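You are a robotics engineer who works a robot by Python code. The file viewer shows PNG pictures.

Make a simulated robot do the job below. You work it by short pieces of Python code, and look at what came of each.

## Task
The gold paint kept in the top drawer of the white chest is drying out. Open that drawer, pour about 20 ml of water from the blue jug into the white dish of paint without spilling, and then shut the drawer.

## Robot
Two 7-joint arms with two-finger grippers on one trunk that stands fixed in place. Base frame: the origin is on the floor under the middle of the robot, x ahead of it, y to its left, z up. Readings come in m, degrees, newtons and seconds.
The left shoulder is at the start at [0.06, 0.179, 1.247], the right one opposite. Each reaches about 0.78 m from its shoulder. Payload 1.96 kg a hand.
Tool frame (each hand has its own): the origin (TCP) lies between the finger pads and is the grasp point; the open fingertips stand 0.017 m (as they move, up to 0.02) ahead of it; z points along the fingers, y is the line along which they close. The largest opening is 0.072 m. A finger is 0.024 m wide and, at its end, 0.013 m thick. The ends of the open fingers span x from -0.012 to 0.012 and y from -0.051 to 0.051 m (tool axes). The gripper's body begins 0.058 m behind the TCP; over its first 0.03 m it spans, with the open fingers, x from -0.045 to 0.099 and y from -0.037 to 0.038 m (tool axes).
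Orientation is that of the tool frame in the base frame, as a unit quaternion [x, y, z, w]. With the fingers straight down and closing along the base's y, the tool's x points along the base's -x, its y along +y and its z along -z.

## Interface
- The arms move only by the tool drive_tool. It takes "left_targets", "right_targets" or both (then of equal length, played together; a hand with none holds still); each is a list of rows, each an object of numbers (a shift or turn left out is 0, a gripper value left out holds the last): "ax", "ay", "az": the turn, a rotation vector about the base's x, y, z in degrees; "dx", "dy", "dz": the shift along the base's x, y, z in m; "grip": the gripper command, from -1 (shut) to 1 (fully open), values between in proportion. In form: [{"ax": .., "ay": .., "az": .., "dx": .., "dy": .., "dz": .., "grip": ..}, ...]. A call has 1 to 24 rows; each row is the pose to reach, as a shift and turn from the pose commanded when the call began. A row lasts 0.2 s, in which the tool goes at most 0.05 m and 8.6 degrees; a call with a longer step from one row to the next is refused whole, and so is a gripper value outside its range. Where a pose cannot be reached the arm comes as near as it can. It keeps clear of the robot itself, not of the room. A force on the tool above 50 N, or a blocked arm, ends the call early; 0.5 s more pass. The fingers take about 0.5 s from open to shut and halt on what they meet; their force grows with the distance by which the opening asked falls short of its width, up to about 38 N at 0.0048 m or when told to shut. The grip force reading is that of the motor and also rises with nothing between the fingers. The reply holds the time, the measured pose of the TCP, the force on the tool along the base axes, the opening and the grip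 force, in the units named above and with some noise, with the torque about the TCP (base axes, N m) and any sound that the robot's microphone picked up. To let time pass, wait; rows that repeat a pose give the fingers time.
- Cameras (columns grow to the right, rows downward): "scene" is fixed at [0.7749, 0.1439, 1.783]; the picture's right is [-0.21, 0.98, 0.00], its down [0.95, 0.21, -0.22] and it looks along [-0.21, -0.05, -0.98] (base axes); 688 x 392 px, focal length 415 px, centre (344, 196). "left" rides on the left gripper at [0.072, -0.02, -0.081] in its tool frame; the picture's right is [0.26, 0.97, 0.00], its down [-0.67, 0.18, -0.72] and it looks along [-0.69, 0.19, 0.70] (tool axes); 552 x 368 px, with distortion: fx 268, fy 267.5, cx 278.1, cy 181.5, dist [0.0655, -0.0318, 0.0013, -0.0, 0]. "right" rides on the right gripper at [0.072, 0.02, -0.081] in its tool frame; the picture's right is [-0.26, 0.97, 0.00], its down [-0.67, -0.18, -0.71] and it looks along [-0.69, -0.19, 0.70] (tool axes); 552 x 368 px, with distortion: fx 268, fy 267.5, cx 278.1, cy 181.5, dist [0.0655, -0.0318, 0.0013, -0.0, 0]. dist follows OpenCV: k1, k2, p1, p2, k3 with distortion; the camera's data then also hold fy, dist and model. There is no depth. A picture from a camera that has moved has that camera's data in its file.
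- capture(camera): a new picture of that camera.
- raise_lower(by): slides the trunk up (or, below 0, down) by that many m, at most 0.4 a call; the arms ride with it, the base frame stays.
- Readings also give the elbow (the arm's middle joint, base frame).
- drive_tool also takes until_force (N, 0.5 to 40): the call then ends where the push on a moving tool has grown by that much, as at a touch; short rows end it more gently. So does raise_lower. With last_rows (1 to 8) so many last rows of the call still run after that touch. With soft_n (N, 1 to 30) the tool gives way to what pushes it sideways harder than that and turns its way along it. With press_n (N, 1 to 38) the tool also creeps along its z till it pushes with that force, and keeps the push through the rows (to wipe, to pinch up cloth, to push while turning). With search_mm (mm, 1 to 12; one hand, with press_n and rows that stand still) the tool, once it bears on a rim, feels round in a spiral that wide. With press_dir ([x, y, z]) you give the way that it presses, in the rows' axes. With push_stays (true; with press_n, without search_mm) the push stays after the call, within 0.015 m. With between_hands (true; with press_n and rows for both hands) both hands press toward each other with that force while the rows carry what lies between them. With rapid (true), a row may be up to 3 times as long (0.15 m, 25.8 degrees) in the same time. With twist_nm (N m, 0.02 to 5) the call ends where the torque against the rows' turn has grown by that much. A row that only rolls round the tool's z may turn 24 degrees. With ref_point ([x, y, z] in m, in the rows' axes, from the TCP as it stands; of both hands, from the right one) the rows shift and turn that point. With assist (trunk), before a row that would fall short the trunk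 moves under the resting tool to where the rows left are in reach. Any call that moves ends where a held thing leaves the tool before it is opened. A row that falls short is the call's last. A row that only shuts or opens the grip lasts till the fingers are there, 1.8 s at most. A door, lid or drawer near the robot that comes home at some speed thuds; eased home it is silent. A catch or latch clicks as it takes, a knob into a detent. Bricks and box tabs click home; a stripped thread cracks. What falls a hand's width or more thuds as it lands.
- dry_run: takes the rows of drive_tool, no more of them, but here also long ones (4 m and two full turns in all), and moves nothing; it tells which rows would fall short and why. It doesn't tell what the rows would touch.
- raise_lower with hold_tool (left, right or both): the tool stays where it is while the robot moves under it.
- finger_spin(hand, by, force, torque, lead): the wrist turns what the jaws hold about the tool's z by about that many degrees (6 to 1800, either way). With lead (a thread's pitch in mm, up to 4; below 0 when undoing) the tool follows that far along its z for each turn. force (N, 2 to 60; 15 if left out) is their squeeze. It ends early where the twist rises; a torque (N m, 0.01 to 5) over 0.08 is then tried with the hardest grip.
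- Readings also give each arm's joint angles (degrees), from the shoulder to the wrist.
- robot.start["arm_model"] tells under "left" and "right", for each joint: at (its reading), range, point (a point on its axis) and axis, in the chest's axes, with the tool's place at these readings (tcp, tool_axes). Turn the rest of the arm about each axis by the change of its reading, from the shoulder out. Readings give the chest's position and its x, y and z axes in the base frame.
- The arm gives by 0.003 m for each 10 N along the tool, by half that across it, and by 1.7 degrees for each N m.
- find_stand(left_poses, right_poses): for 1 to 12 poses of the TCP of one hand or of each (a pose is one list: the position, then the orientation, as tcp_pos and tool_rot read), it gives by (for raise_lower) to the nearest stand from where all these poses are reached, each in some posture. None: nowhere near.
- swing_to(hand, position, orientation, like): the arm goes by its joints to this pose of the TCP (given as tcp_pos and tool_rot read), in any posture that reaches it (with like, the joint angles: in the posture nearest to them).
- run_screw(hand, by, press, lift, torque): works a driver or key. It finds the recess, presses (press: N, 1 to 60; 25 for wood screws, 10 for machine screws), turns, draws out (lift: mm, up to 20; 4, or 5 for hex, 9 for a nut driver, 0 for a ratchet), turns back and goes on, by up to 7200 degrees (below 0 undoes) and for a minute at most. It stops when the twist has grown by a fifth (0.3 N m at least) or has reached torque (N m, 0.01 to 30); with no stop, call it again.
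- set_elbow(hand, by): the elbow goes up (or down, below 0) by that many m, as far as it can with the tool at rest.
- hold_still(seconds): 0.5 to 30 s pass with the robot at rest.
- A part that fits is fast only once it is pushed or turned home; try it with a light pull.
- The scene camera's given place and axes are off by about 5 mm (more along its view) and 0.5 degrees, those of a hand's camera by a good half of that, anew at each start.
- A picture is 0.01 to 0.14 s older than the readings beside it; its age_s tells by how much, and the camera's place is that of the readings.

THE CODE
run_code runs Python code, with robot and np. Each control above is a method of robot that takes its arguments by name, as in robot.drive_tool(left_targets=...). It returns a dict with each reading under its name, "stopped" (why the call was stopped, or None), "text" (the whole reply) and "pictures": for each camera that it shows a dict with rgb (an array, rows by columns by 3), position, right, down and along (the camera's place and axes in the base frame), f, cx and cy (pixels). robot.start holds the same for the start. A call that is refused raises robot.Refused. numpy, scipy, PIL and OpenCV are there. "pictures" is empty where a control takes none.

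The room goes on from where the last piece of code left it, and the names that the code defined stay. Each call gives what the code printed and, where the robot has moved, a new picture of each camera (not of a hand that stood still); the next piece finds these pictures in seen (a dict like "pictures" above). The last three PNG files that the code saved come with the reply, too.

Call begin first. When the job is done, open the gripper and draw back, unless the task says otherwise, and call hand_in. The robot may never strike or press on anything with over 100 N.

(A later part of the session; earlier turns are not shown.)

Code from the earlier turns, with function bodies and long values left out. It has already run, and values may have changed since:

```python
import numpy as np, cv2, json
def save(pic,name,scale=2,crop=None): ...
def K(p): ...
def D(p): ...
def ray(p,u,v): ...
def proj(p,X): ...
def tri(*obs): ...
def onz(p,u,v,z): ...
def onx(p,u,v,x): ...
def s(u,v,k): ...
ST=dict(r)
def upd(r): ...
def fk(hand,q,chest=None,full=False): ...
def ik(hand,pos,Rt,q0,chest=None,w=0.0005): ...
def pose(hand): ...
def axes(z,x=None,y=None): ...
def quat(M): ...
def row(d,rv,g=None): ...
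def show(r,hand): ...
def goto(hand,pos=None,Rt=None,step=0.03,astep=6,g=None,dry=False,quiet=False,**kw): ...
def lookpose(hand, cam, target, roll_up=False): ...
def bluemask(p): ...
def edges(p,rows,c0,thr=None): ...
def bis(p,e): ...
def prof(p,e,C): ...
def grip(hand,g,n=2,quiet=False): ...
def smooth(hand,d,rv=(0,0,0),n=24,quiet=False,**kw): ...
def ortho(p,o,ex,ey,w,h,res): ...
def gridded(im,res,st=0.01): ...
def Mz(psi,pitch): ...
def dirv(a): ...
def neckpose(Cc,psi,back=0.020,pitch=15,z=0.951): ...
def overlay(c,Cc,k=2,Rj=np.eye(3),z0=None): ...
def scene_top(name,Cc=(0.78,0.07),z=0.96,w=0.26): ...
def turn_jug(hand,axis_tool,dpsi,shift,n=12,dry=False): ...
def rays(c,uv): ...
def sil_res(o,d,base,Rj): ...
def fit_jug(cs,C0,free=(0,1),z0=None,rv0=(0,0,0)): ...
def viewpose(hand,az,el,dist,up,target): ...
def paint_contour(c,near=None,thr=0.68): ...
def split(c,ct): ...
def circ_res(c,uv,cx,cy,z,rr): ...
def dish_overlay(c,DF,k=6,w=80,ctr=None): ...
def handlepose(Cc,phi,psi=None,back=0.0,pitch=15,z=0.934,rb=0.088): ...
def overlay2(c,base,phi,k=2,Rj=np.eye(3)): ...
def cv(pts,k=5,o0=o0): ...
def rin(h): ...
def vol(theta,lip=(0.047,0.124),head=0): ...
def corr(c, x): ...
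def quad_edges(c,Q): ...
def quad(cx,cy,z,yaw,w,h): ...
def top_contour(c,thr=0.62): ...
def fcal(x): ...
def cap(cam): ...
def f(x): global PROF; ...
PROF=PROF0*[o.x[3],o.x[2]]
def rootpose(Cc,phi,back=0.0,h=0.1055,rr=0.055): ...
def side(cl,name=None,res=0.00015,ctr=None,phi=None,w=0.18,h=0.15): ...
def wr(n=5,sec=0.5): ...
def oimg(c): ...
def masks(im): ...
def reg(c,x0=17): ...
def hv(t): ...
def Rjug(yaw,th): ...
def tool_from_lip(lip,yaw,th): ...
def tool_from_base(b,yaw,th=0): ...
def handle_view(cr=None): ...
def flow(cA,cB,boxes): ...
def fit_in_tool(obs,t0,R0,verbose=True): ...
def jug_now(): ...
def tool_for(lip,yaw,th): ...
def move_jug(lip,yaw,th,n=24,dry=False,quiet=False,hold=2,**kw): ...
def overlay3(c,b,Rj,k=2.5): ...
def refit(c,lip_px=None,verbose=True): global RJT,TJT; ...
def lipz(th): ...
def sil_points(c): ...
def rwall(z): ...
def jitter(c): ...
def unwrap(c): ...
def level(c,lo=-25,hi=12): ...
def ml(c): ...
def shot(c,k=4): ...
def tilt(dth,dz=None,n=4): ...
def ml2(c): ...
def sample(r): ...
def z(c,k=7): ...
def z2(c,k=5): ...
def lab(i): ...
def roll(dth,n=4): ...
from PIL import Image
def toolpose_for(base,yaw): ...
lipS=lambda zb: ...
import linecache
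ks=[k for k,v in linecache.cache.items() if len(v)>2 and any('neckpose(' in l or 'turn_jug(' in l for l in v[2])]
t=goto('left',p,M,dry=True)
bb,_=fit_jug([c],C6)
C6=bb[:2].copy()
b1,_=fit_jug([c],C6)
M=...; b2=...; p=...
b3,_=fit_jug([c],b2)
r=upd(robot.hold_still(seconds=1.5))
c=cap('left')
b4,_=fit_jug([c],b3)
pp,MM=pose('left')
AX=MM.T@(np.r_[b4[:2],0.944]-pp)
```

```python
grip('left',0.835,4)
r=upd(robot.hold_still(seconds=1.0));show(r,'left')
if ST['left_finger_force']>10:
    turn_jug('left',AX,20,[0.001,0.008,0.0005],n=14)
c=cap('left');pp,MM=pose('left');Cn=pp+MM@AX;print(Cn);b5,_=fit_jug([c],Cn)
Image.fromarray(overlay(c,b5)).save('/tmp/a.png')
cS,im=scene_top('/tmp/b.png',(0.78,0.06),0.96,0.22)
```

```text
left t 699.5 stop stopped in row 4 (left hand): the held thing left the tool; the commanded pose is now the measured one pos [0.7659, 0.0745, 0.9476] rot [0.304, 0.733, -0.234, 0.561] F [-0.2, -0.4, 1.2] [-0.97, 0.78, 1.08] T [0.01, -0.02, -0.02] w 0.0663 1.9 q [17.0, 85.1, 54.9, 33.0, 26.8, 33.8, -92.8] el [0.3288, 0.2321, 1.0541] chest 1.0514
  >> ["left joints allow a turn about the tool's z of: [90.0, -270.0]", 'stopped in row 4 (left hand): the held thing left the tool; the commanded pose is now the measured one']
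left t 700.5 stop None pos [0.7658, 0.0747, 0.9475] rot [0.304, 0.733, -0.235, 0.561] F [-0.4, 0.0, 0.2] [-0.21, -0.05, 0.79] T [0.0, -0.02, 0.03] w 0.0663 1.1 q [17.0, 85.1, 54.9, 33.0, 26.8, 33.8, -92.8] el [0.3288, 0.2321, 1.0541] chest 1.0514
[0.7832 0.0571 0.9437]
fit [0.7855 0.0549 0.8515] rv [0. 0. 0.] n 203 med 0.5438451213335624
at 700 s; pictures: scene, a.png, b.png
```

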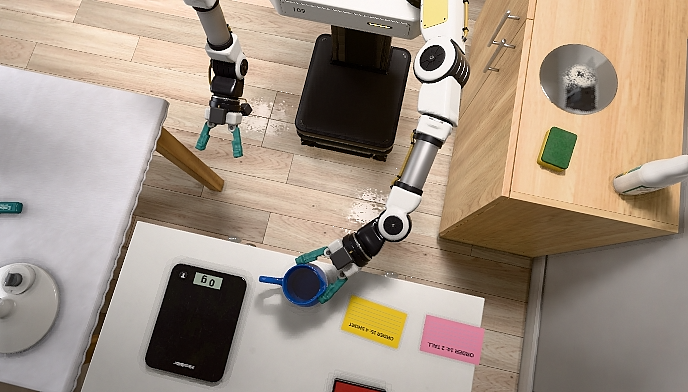

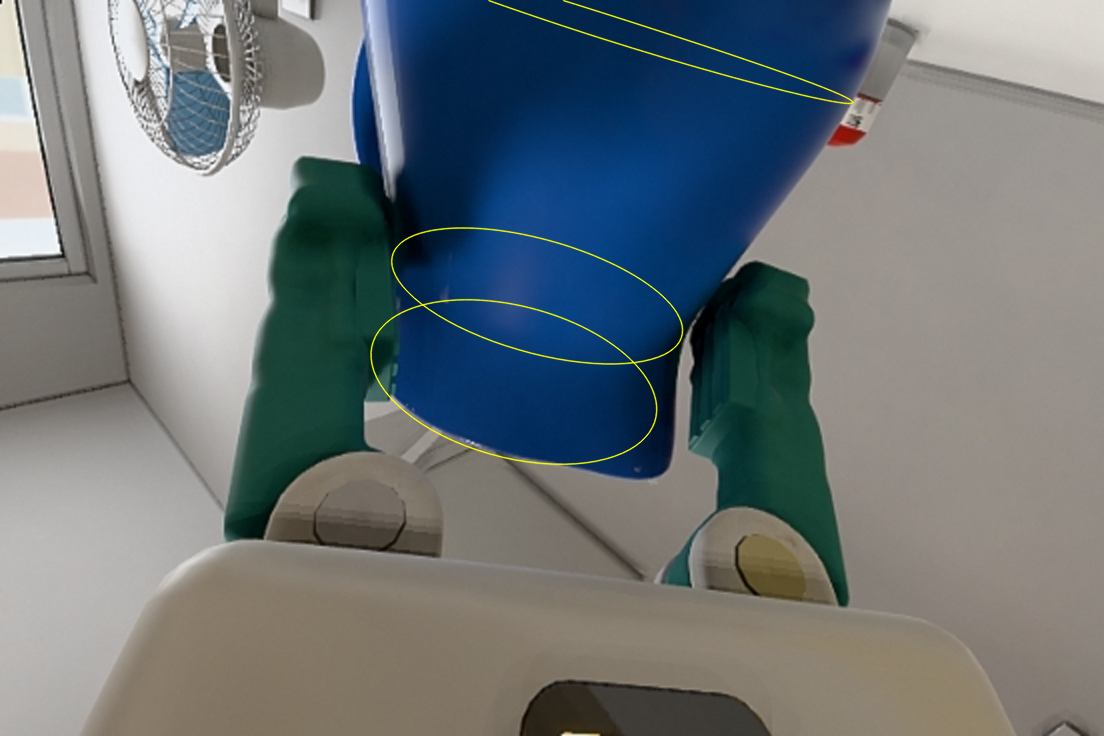

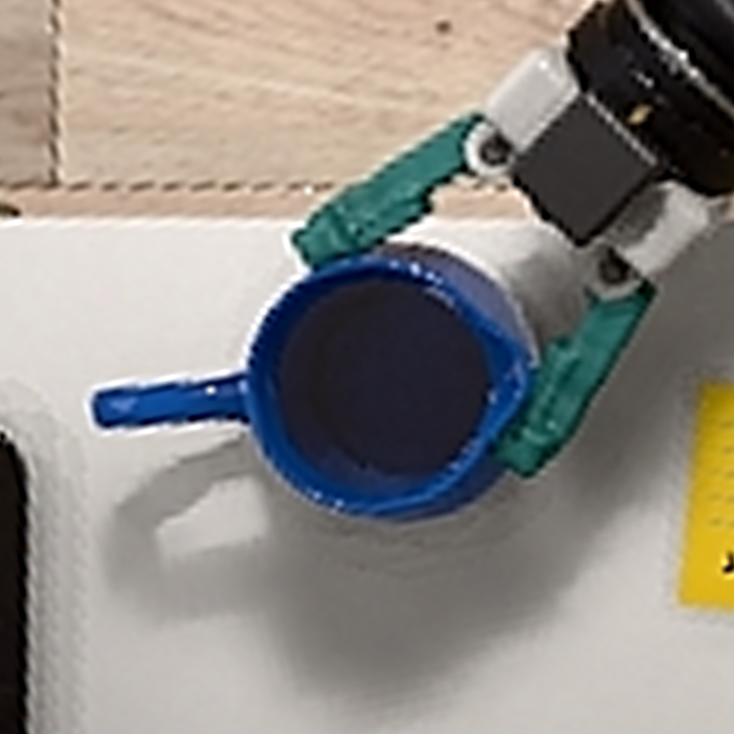

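```python
grip('left',1,3)
p,M=neckpose(b5,-45,back=0.019,z=0.9525)
t=goto('left',p,M,dry=True);print(t,p)
pp,MM=pose('left')
goto('left',[pp[0],pp[1],0.9525],M,step=0.002)
r=goto('left',p,M,step=0.002,until_force=2)
r=upd(robot.hold_still(seconds=0.7));show(r,'left')
c=cap('left');b6,_=fit_jug([c],b5)
pp,MM=pose('left');print('axis in tool',MM.T@(np.r_[b6[:2],0.948]-pp))
Image.fromarray(overlay(c,b6)).save('/tmp/a.png')
cS,im=scene_top('/tmp/b.png',(0.78,0.06),0.96,0.22)
```

```text
left t 701.6 stop None pos [0.7668, 0.076, 0.9477] rot [0.305, 0.732, -0.236, 0.562] F [-0.9, 0.1, -0.2] [-0.17, 0.3, -0.02] T [0.01, -0.01, -0.04] w 0.0719 0.0 q [16.7, 85.2, 54.7, 32.2, 26.7, 34.2, -92.4] el [0.3287, 0.2273, 1.0523] chest 1.0514
  >> ["left joints allow a turn about the tool's z of: [90.0, -270.0]"]
every row is in reach [0.772  0.0683 0.9525]
left t 702.4 stop None pos [0.7662, 0.0746, 0.9523] rot [0.302, 0.732, -0.231, 0.565] F [-0.1, 0.1, -0.5] None T [-0.02, 0.01, -0.02] w 0.0719 0.0 q [17.5, 84.3, 55.2, 34.5, 27.0, 32.4, -93.1] el [0.3279, 0.2327, 1.0593] chest 1.0514
  >> ["left joints allow a turn about the tool's z of: [90.0, -270.0]"]
left t 703.8 stop None pos [0.7736, 0.069, 0.9525] rot [0.301, 0.736, -0.233, 0.56] F [-0.6, 0.0, -0.8] None T [-0.03, 0.02, 0.02] w 0.0719 0.0 q [12.9, 86.3, 53.1, 26.0, 26.0, 35.9, -89.2] el [0.3305, 0.2125, 1.0483] chest 1.0513
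  >> ["left joints allow a turn about the tool's z of: [90.0, -270.0]"]
left t 704.5 stop None pos [0.7737, 0.0688, 0.9525] rot [0.3, 0.735, -0.233, 0.561] F [1.1, 1.5, -0.6] [0.32, 0.73, -0.22] T [-0.04, 0.0, -0.01] w 0.0719 0.1 q [13.0, 86.2, 53.1, 26.1, 26.0, 35.8, -89.3] el [0.3305, 0.2125, 1.0483] chest 1.0513
fit [0.784  0.0557 0.8515] rv [0. 0. 0.] n 164 med 0.4948910688329228
axis in tool [ 0.     -0.002   0.0171]
at 705 s; pictures: scene, left, a.png, b.png
```

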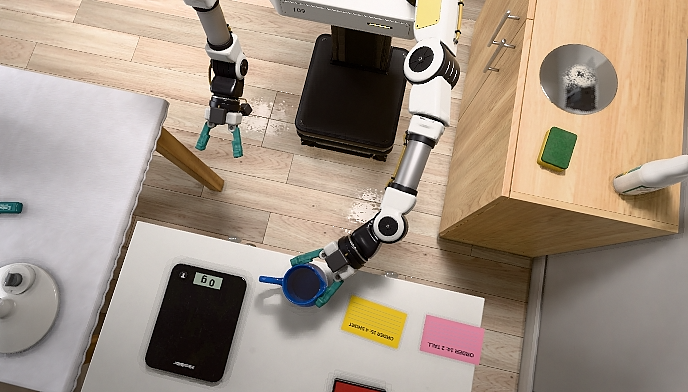

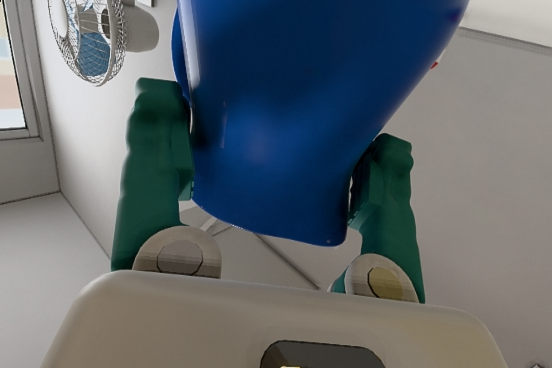

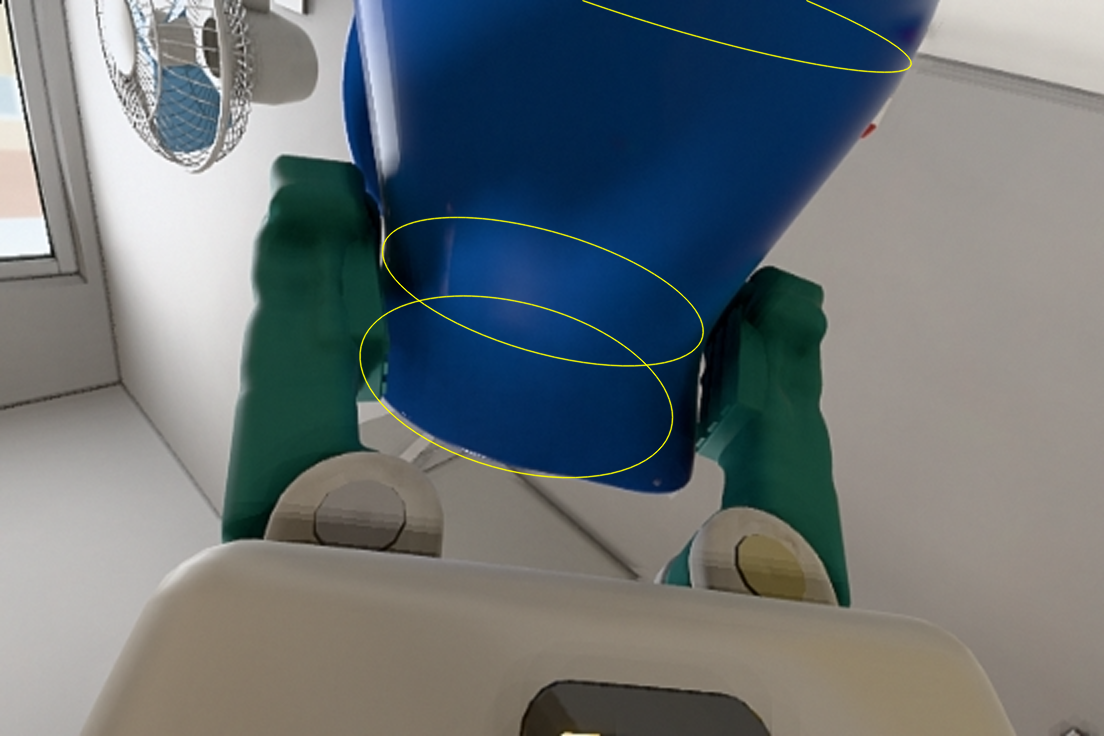

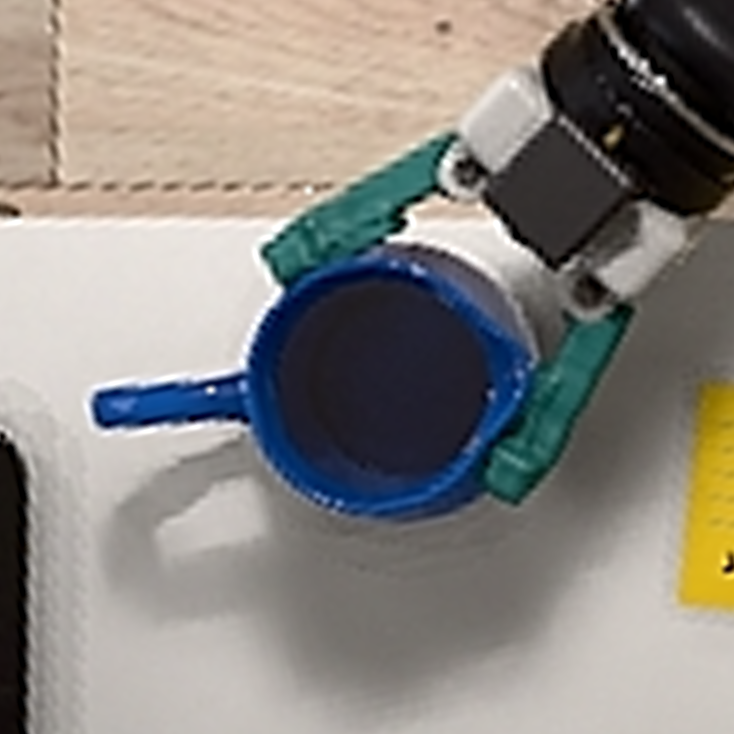

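```python
smooth('left',-0.0012*dirv(45),n=3)
grip('left',0.87,4)
r=upd(robot.hold_still(seconds=1.0));show(r,'left')
c=cap('left');b7,_=fit_jug([c],b6)
pp,MM=pose('left');AX=MM.T@(np.r_[b7[:2],0.948]-pp);print(AX)
t=turn_jug('left',AX,20,[0.001,0.008,0.0005],n=14,dry=True);print(t)
if ST['left_finger_force']>10 and t.startswith('every'):
    turn_jug('left',AX,20,[0.001,0.008,0.0005],n=14)
c=cap('left');pp,MM=pose('left');Cn=pp+MM@AX;print(Cn);b8,_=fit_jug([c],Cn)
Image.fromarray(overlay(c,b8)).save('/tmp/a.png')
cS,im=scene_top('/tmp/b.png',(0.78,0.06),0.96,0.22)
```

```text
left t 705.3 stop None pos [0.7735, 0.0687, 0.9523] rot [0.301, 0.734, -0.233, 0.562] F [0.4, 0.0, 0.1] None T [0.03, 0.01, 0.02] w 0.0719 0.0 q [13.0, 86.3, 53.2, 26.2, 26.0, 35.8, -89.4] el [0.33, 0.2133, 1.0477] chest 1.0514
  >> ["left joints allow a turn about the tool's z of: [90.0, -270.0]"]
left t 706.6 stop None pos [0.7732, 0.0687, 0.9521] rot [0.302, 0.733, -0.236, 0.562] F [0.5, -0.1, -0.4] [-0.15, 0.4, 0.56] T [-0.07, 0.04, -0.01] w 0.0709 25.3 q [12.9, 86.5, 53.3, 25.7, 26.1, 36.3, -89.5] el [0.3306, 0.2099, 1.0483] chest 1.0514
  >> ["left joints allow a turn about the tool's z of: [90.0, -270.0]"]
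left t 707.6 stop None pos [0.7731, 0.0687, 0.9521] rot [0.302, 0.733, -0.236, 0.562] F [0.2, 0.3, 0.0] [0.39, 0.12, 0.54] T [-0.09, 0.01, 0.03] w 0.0709 25.1 q [12.9, 86.5, 53.3, 25.7, 26.1, 36.3, -89.5] el [0.3306, 0.2099, 1.0483] chest 1.0514
fit [0.7848 0.0551 0.8515] rv [0. 0. 0.] n 166 med 0.5388286555300797
[-0.0006 -0.0013  0.0183]
every row is in reach
left t 711.1 stop None pos [0.7668, 0.0707, 0.953] rot [0.175, 0.777, -0.132, 0.59] F [0.2, -0.1, -0.5] [0.07, 0.32, -0.34] T [0.07, 0.02, 0.05] w 0.0706 24.8 q [25.3, 82.1, 66.9, 58.1, 28.7, -3.2, -98.5] el [0.3157, 0.2635, 1.0797] chest 1.0498
  >> ["left joints allow a turn about the tool's z of: [300.0, -260.0]"]
[0.7824 0.062  0.9487]
fit [0.7824 0.0629 0.8515] rv [0. 0. 0.] n 164 med 0.3402444723101493
at 711 s; pictures: scene, left, a.png, b.png
```

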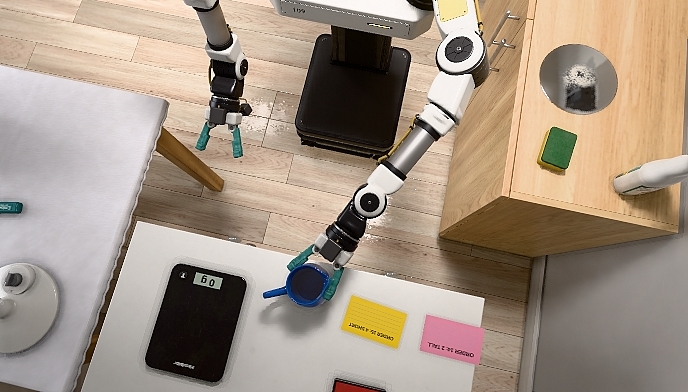

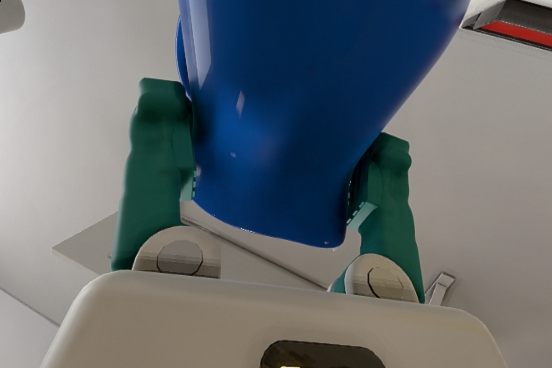

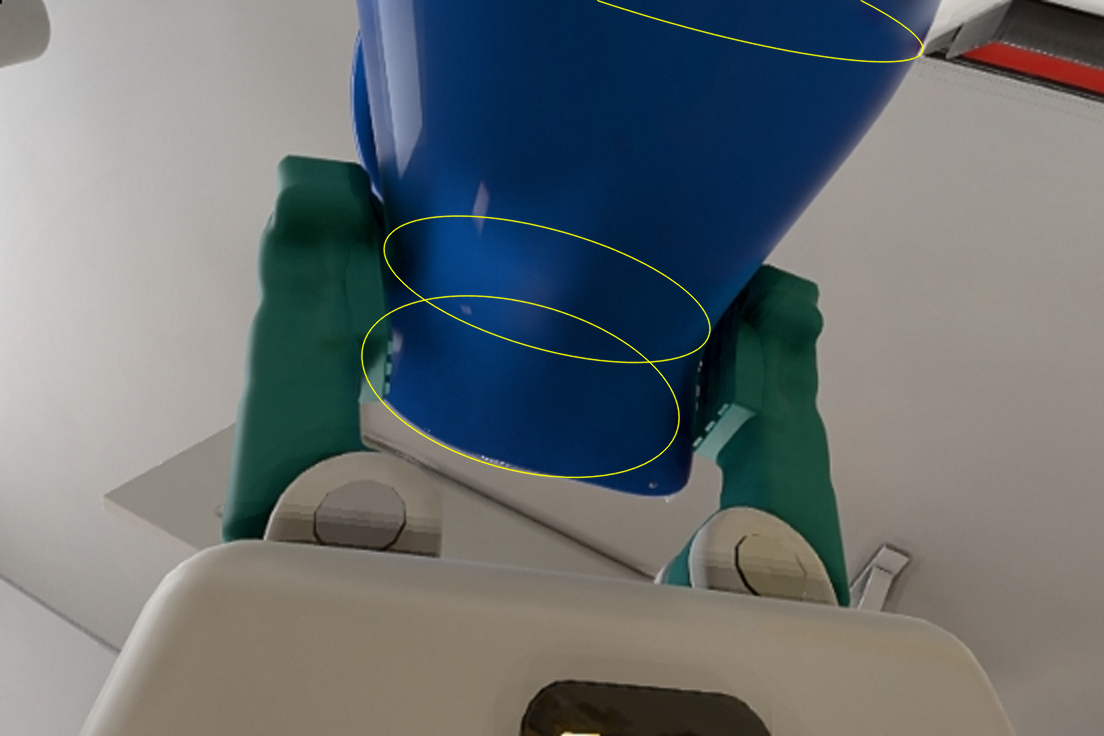

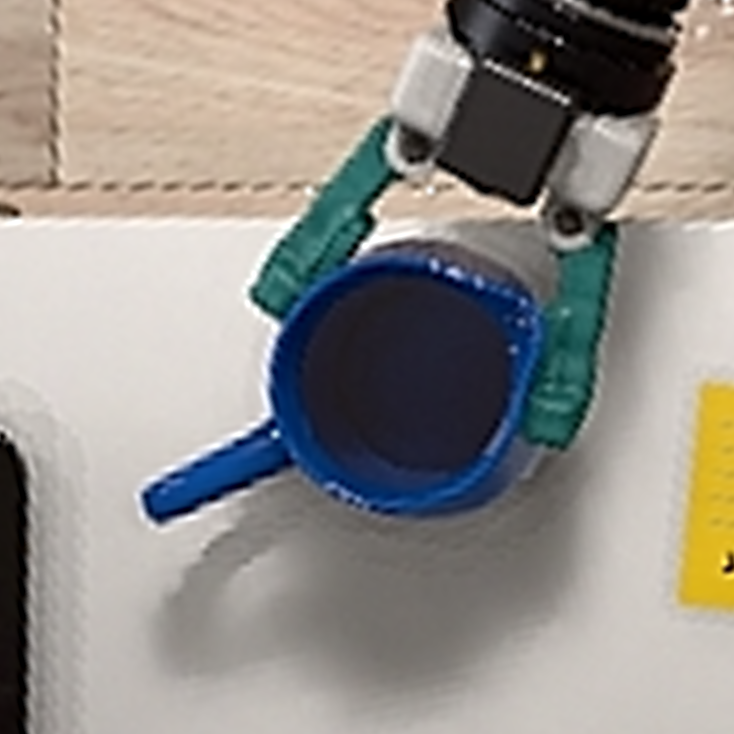

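```python
t=turn_jug('left',AX,40,[0.010,0.022,0.0],n=20,dry=True);print(t)
if t.startswith('every'):
    turn_jug('left',AX,20,[0.005,0.011,0.0],n=14)
    if ST['left_finger_force']>12 and not ST['stopped']:
        turn_jug('left',AX,20,[0.005,0.011,0.0],n=14)
c=cap('left');pp,MM=pose('left');Cn=pp+MM@AX;print(Cn);b9,_=fit_jug([c],Cn)
Image.fromarray(overlay(c,b9)).save('/tmp/a.png')
cS,im=scene_top('/tmp/b.png',(0.79,0.08),0.96,0.24)
```

```text
every row is in reach
left t 714.6 stop None pos [0.7712, 0.0747, 0.9531] rot [0.034, 0.794, -0.027, 0.607] F [-0.5, 0.4, -0.7] [-0.79, 0.08, -0.34] T [-0.08, -0.03, 0.0] w 0.0706 24.6 q [23.0, 88.7, 77.6, 61.3, 19.2, -32.0, -94.5] el [0.3224, 0.2516, 1.0553] chest 1.0563
  >> ["left joints allow a turn about the tool's z of: [320.0, -150.0]"]
left t 718.1 stop None pos [0.7754, 0.0817, 0.9532] rot [-0.103, 0.788, 0.077, 0.602] F [1.0, -0.6, 0.6] [-0.07, -0.4, 0.12] T [-0.08, -0.08, 0.01] w 0.0706 24.8 q [11.3, 89.6, 77.1, 49.9, 20.4, -51.6, -89.4] el [0.3344, 0.1975, 1.0511] chest 1.0565
  >> ["left joints allow a turn about the tool's z of: [100.0, -290.0]"]
[0.793 0.085 0.949]
fit [0.7927 0.0858 0.8515] rv [0. 0. 0.] n 164 med 0.3539615160200078
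at 718 s; pictures: scene, left, a.png, b.png
```

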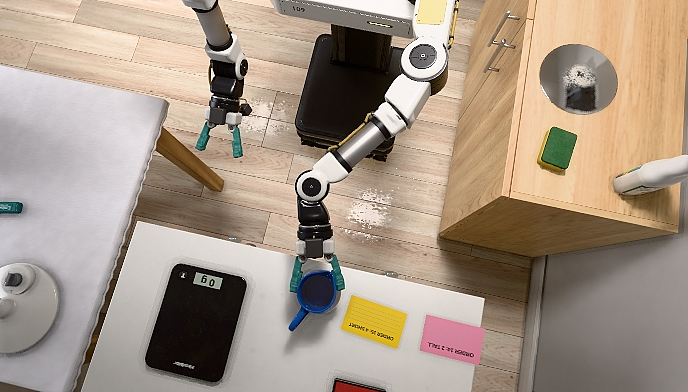

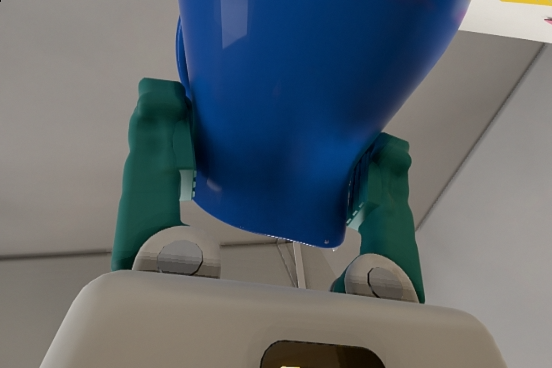

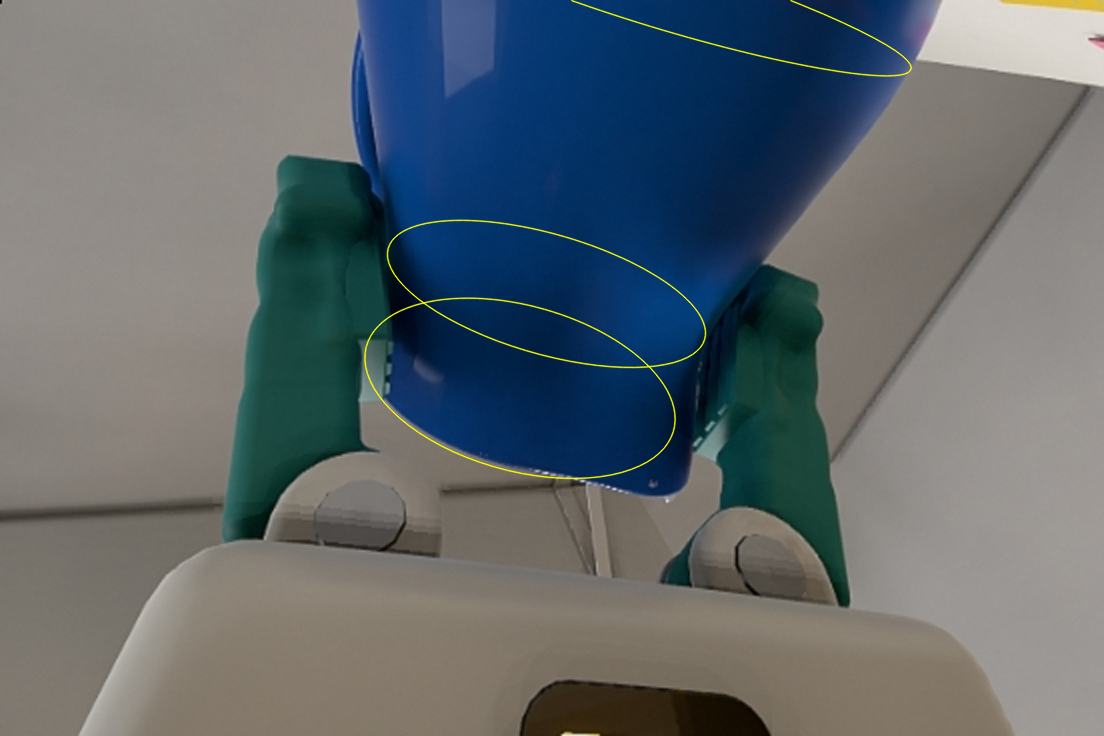

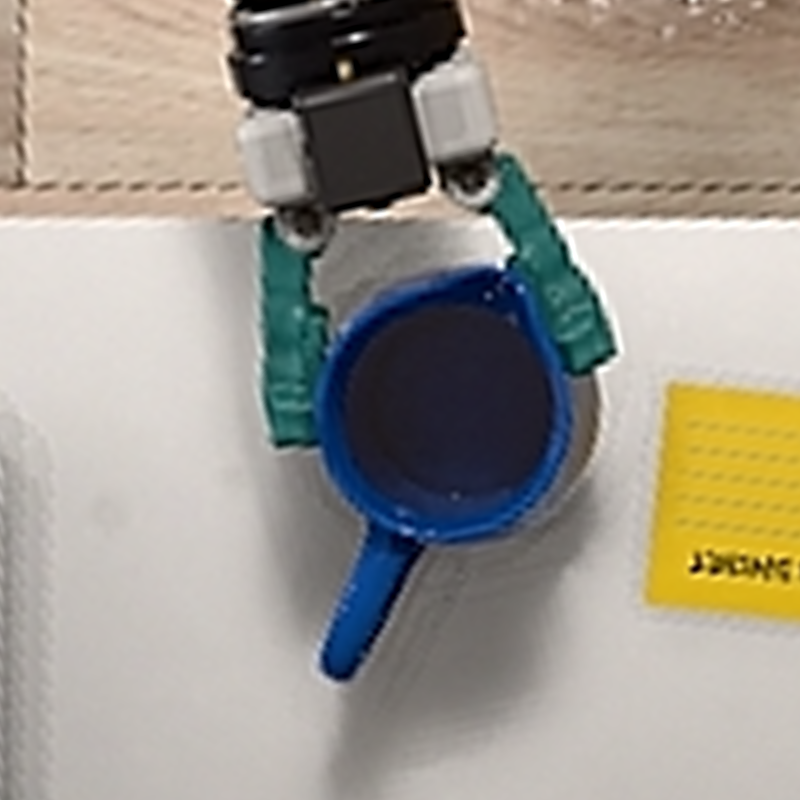

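```python
grip('left',1,3)
r=upd(robot.hold_still(seconds=0.5))
pp,MM=pose('left')
r=goto('left',pp-0.045*dirv(15),step=0.004,until_force=2.5)
p,M=neckpose(b9,-20,back=0.07,z=0.9525);print(goto('left',p,M,dry=True))
r=goto('left',p,M,step=0.008,astep=3)
r=upd(robot.hold_still(seconds=0.5))
c=cap('left');b10,_=fit_jug([c],b9)
if np.linalg.norm(b10[:2]-b9[:2])<0.004:
    p,M=neckpose(b10,-20,back=0.036,z=0.9525)
    r=goto('left',p,M,step=0.006)
    r=upd(robot.hold_still(seconds=0.5))
    c=cap('left');b11,_=fit_jug([c],b10)
    pp,MM=pose('left');print('axis in tool',MM.T@(np.r_[b11[:2],0.948]-pp))
    Image.fromarray(overlay(c,b11)).save('/tmp/a.png')
cS,im=scene_top('/tmp/b.png',(0.79,0.08),0.96,0.24)
```

```text
left t 719.5 stop None pos [0.7755, 0.082, 0.9534] rot [-0.102, 0.788, 0.077, 0.602] F [-1.6, 1.3, -0.3] [-0.48, 0.54, -0.76] T [-0.03, -0.03, 0.03] w 0.0721 0.0 q [11.0, 89.6, 77.1, 49.4, 20.6, -51.4, -89.6] el [0.3326, 0.1927, 1.0524] chest 1.0552
  >> ["left joints allow a turn about the tool's z of: [100.0, -290.0]"]
left t 722.8 stop None pos [0.7315, 0.0688, 0.9546] rot [-0.103, 0.788, 0.077, 0.602] F [0.0, 0.4, 0.2] None T [0.04, 0.0, 0.01] w 0.0721 0.0 q [18.8, 86.9, 77.3, 68.8, 19.1, -62.1, -85.5] el [0.3247, 0.2331, 1.0598] chest 1.0511
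  >> ["left joints allow a turn about the tool's z of: [120.0, -170.0]"]
every row is in reach
left t 725.5 stop None pos [0.7279, 0.1095, 0.9508] rot [0.136, 0.782, -0.104, 0.599] F [0.2, -0.7, -0.9] None T [0.02, -0.02, 0.02] w 0.0721 0.1 q [39.7, 82.9, 74.0, 78.3, 15.9, -16.2, -91.2] el [0.2888, 0.3256, 1.0732] chest 1.0475
  >> ["left joints allow a turn about the tool's z of: [280.0, -140.0]"]
fit [0.7918 0.0862 0.8515] rv [0. 0. 0.] n 203 med 0.1782113994917081
left t 727.6 stop None pos [0.7576, 0.0991, 0.9524] rot [0.138, 0.782, -0.104, 0.599] F [0.1, -0.2, 0.1] None T [0.02, 0.01, -0.03] w 0.0721 0.2 q [31.6, 82.3, 70.4, 66.2, 18.8, -10.9, -90.7] el [0.3064, 0.2918, 1.0719] chest 1.0474
  >> ["left joints allow a turn about the tool's z of: [290.0, -160.0]"]
fit [0.7921 0.0848 0.8515] rv [0. 0. 0.] n 213 med 0.18889251808160146
axis in tool [-0.0055 -0.0019  0.0374]
at 728 s; pictures: scene, left, a.png, b.png
```

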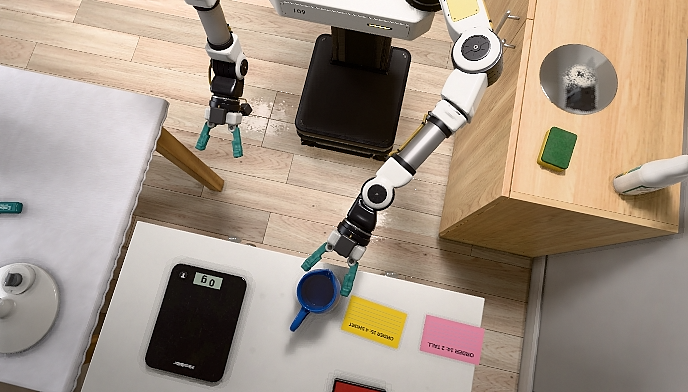

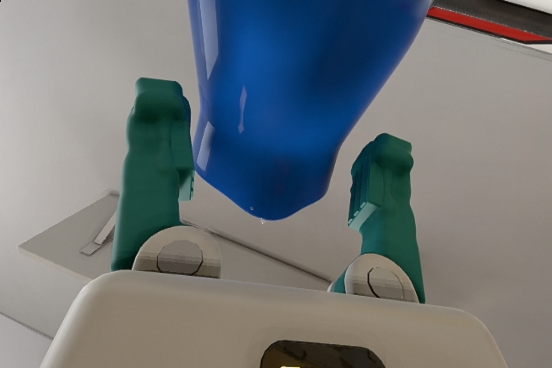

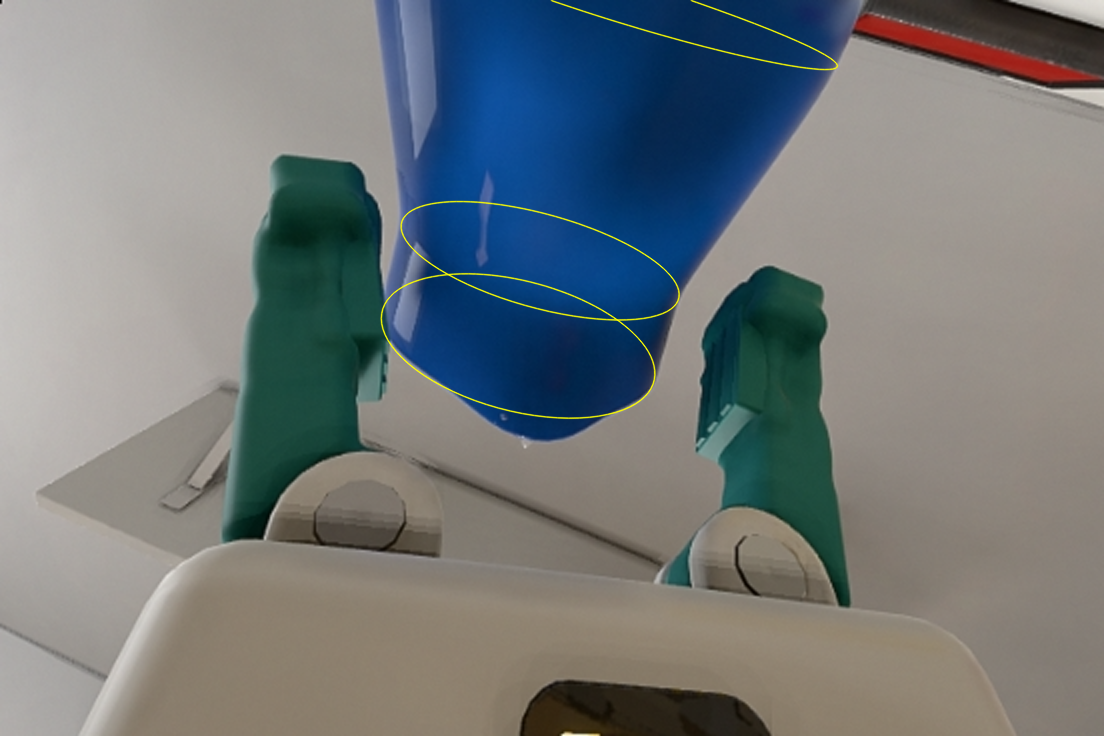

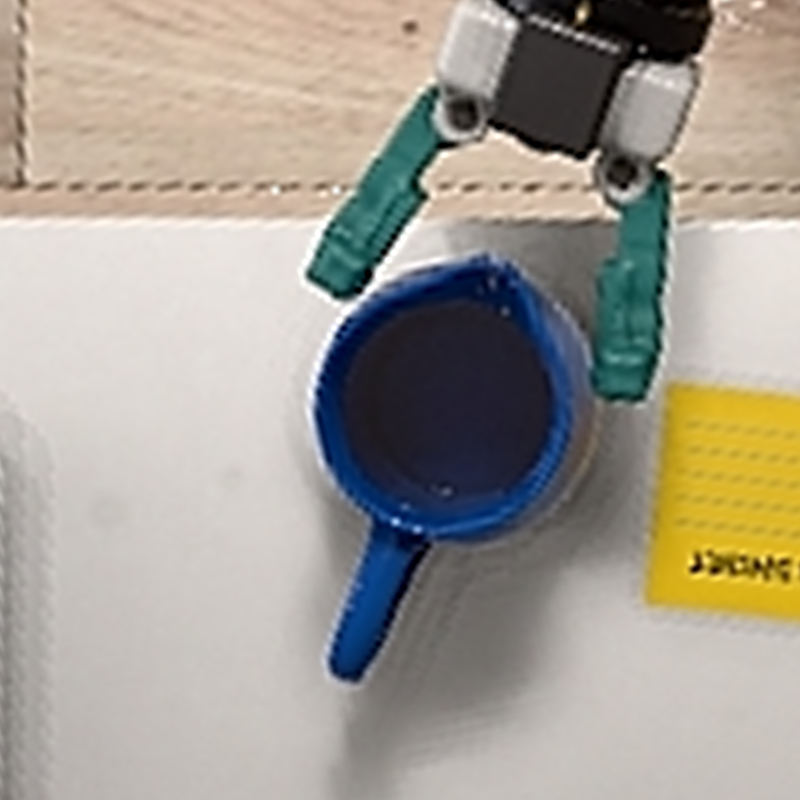

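```python
pp,MM=pose('left')
r=goto('left',pp+0.0188*dirv(-20)-0.001*dirv(70),step=0.0025,until_force=2)
r=upd(robot.hold_still(seconds=0.5));show(r,'left')
c=cap('left');b12,_=fit_jug([c],b11)
pp,MM=pose('left');ax=MM.T@(np.r_[b12[:2],0.948]-pp);print('axis in tool',ax)
if ax[2]<0.0215 and abs(ax[1])<0.003:
    grip('left',0.87,4)
    r=upd(robot.hold_still(seconds=1.0));show(r,'left')
    c=cap('left');b13,_=fit_jug([c],b12)
    pp,MM=pose('left');AX=MM.T@(np.r_[b13[:2],0.948]-pp);print(AX)
    sh=np.r_[np.array([0.7961,0.0915])-b13[:2],0.0003];print(sh)
    t=turn_jug('left',AX,26,sh,n=18,dry=True);print(t)
    if ST['left_finger_force']>12 and t.startswith('every') and np.linalg.norm(sh)<0.015:
        turn_jug('left',AX,26,sh,n=18)
c=cap('left');pp,MM=pose('left');Cn=pp+MM@AX;print(Cn);b14,_=fit_jug([c],Cn)
Image.fromarray(overlay(c,b14)).save('/tmp/a.png')
cS,im=scene_top(None,(0.81,0.09),0.96,0.24)
im0=ortho(robot.start['pictures']['scene'],[0.81,0.09,0.96],[0,1,0],[1,0,0],0.24,0.24,0.0003)
Image.fromarray(np.hstack([im0,im])).save('/tmp/b.png')
```

```text
left t 730.1 stop None pos [0.7755, 0.0916, 0.952] rot [0.138, 0.782, -0.104, 0.599] F [-0.5, 0.0, 0.5] None T [-0.01, -0.03, 0.02] w 0.0721 0.0 q [25.7, 82.1, 66.8, 57.4, 21.4, -7.2, -89.9] el [0.3198, 0.2694, 1.0698] chest 1.0474
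  >> ["left joints allow a turn about the tool's z of: [300.0, -220.0]"]
left t 730.6 stop None pos [0.7753, 0.0916, 0.952] rot [0.138, 0.782, -0.104, 0.599] F [-0.2, -0.1, -0.7] [0.25, -0.09, -0.06] T [0.02, 0.01, -0.02] w 0.0721 0.0 q [25.8, 82.1, 66.9, 57.5, 21.4, -7.3, -90.0] el [0.3198, 0.2694, 1.0698] chest 1.0474
fit [0.7905 0.0853 0.8515] rv [0. 0. 0.] n 171 med 0.15830847678933307
axis in tool [-0.0004 -0.0008  0.0169]
left t 732.1 stop None pos [0.7761, 0.0918, 0.9528] rot [0.14, 0.782, -0.105, 0.598] F [-0.7, -0.9, 0.9] [-0.45, -0.95, 0.22] T [-0.02, 0.0, -0.04] w 0.0705 22.5 q [25.5, 81.9, 66.5, 57.2, 21.6, -6.9, -89.8] el [0.3165, 0.2669, 1.0736] chest 1.0474
  >> ["left joints allow a turn about the tool's z of: [300.0, -220.0]"]
left t 733.1 stop None pos [0.7761, 0.0919, 0.9528] rot [0.14, 0.782, -0.106, 0.598] F [-1.3, -0.6, 0.5] [-0.48, -1.15, 0.05] T [-0.04, -0.01, -0.01] w 0.0705 22.2 q [25.5, 82.0, 66.5, 57.2, 21.6, -6.9, -89.8] el [0.3165, 0.2669, 1.0736] chest 1.0474
fit [0.7929 0.0859 0.8515] rv [0. 0. 0.] n 169 med 0.16712111008782005
[-0.      0.0002  0.0185]
[0.0032 0.0056 0.0003]
every row is in reach
left t 738.0 stop None pos [0.7799, 0.0897, 0.9517] rot [-0.038, 0.792, 0.031, 0.609] F [1.4, -1.2, 1.0] [0.14, -1.64, 0.25] T [-0.06, -0.03, -0.03] w 0.0705 21.8 q [17.1, 84.0, 69.2, 56.5, 23.6, -40.5, -86.1] el [0.3286, 0.2257, 1.0669] chest 1.0506
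  >> ["left joints allow a turn about the tool's z of: [350.0, -300.0]"]
[0.7977 0.0916 0.947 ]
fit [0.7952 0.0901 0.8515] rv [0. 0. 0.] n 171 med 0.1527536641014668
at 738 s; pictures: scene, left, a.png, b.png
```

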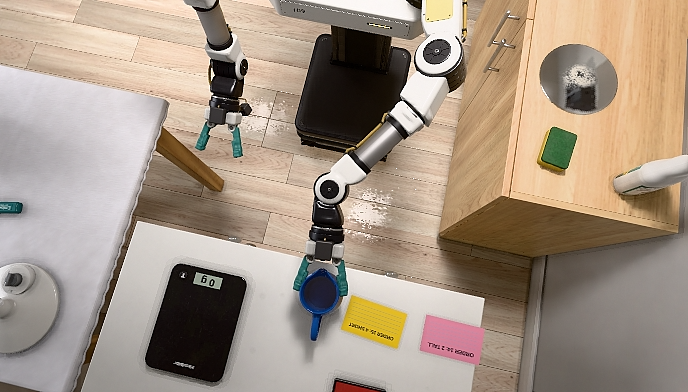

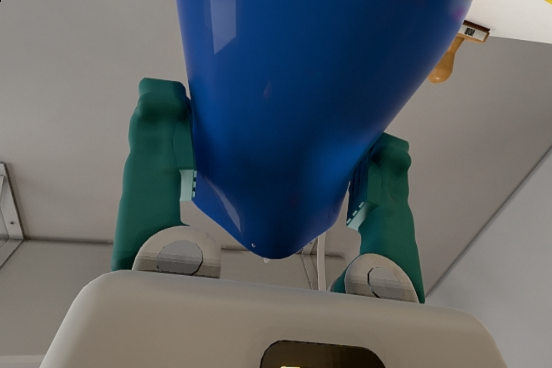

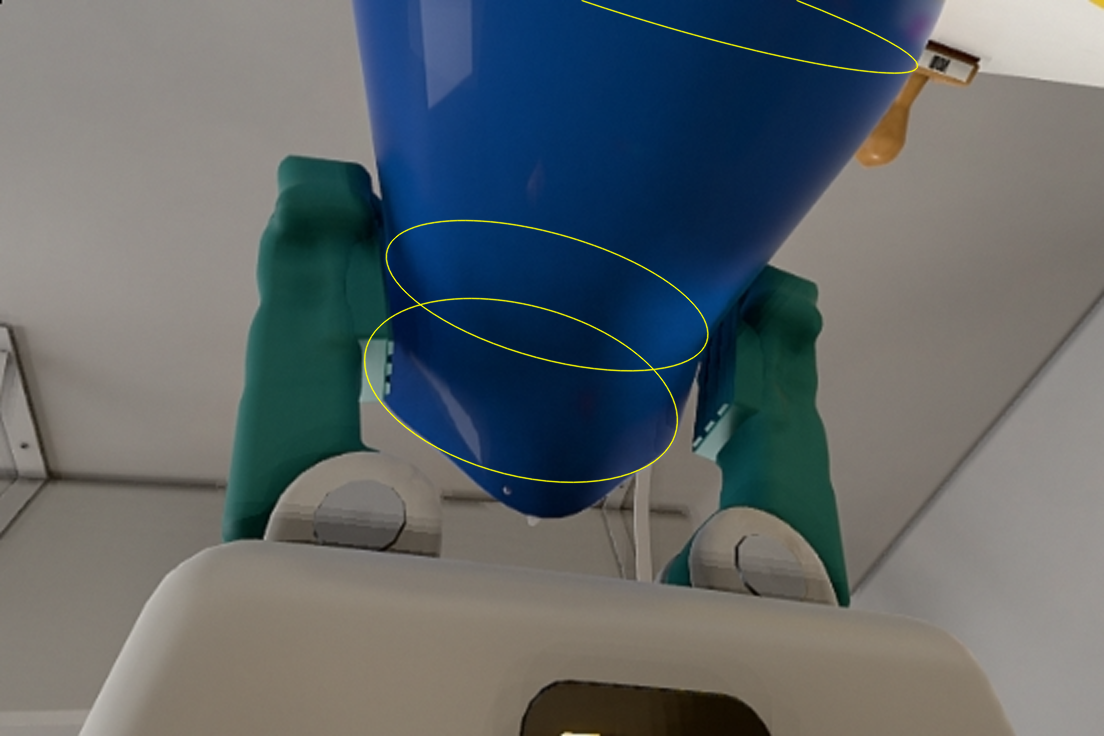

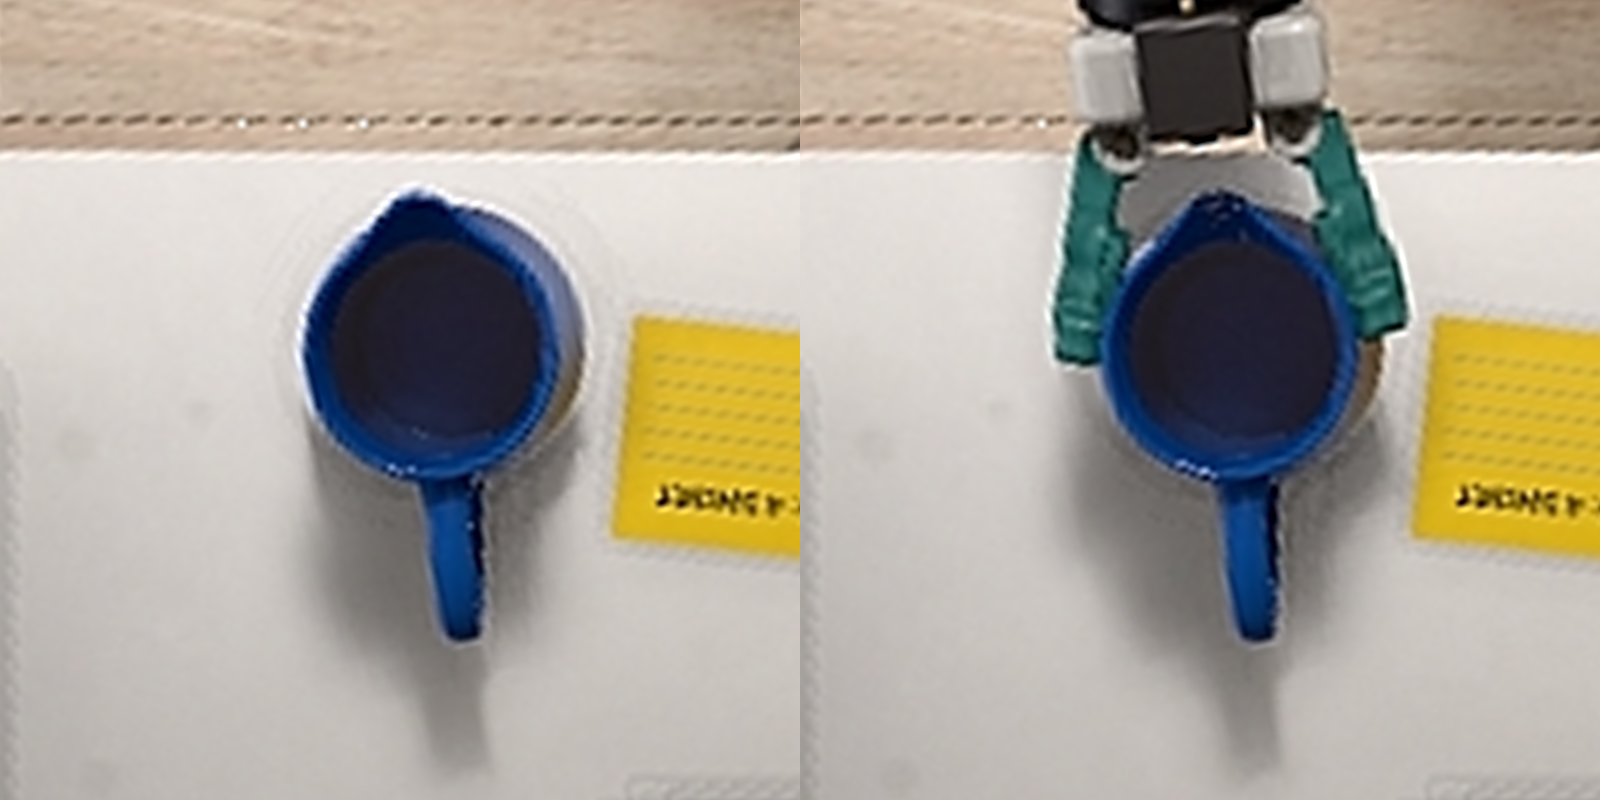

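```python
grip('left',1,3)
r=upd(robot.hold_still(seconds=0.5))
pp,MM=pose('left')
r=goto('left',pp-0.05*dirv(6),step=0.004,until_force=2.5)
t=goto('left',[0.56,0.20,1.0],Mz(0,25),dry=True);print(t)
if t.startswith('every'): r=goto('left',[0.56,0.20,1.0],Mz(0,25),step=0.02,astep=4)
r=upd(robot.hold_still(seconds=2));show(r,'left');show(r,'right')
s0=robot.start['pictures']['scene']['rgb'];s1=cap('scene')['rgb']
Image.fromarray(np.vstack([cv2.resize(np.ascontiguousarray(s),None,fx=2,fy=2,interpolation=cv2.INTER_CUBIC) for s in (s0,s1)])).save('/tmp/cmp.png')
a=s0.astype(float);b=s1.astype(float);b*=np.median(a[250:,100:480].reshape(-1,3),0)/np.median(b[250:,100:480].reshape(-1,3),0)
Image.fromarray(cv2.resize(np.clip(np.abs(a-b).max(2)*3,0,255).astype(np.uint8),None,fx=2,fy=2)).save('/tmp/diff.png')
```

```text
left t 739.4 stop None pos [0.7765, 0.0893, 0.9531] rot [-0.04, 0.792, 0.032, 0.609] F [0.7, 0.8, 0.8] [-0.01, -0.55, 0.3] T [-0.02, 0.0, -0.01] w 0.0719 0.0 q [17.1, 83.9, 69.2, 56.7, 23.9, -40.9, -86.2] el [0.3293, 0.2283, 1.0695] chest 1.0506
  >> ["left joints allow a turn about the tool's z of: [350.0, -300.0]"]
left t 742.9 stop None pos [0.7283, 0.0843, 0.9538] rot [-0.04, 0.792, 0.032, 0.609] F [0.4, 0.3, -0.2] None T [-0.01, 0.01, -0.02] w 0.0719 0.0 q [26.3, 81.8, 71.5, 77.2, 19.0, -51.6, -81.3] el [0.3154, 0.269, 1.0832] chest 1.0546
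  >> ["left joints allow a turn about the tool's z of: [320.0, -140.0]"]
every row is in reach
left t 745.6 stop None pos [0.56, 0.2002, 0.9986] rot [-0.001, 0.842, -0.001, 0.54] F [-0.4, 0.3, 0.6] None T [0.0, -0.01, -0.01] w 0.0719 0.2 q [73.0, 61.9, 84.6, 125.8, 36.0, -44.3, -85.9] el [0.1643, 0.398, 1.1771] chest 1.0501
  >> ["left joints allow a turn about the tool's z of: [290.0, -190.0]"]
left t 747.6 stop None pos [0.56, 0.2002, 0.9986] rot [-0.001, 0.842, 0.0, 0.539] F [0.2, 0.7, -0.4] [0.04, 0.11, 0.0] T [-0.01, -0.01, 0.0] w 0.0719 0.2 q [73.0, 61.9, 84.6, 125.8, 36.0, -44.4, -85.9] el [0.1643, 0.398, 1.1771] chest 1.0501
right t 747.6 stop None pos [0.5204, -0.2219, 0.8588] rot [-0.002, 0.845, 0.001, 0.535] F [-0.3, -0.2, -0.7] [0.18, 0.13, 0.11] T [-0.02, -0.01, 0.01] w 0.0719 0.1 q [18.6, 39.4, 10.0, 129.6, -9.2, -52.4, -4.9] el [0.2495, -0.2345, 1.2381] chest 1.0501
at 748 s; pictures: scene, left, cmp.png, diff.png
```

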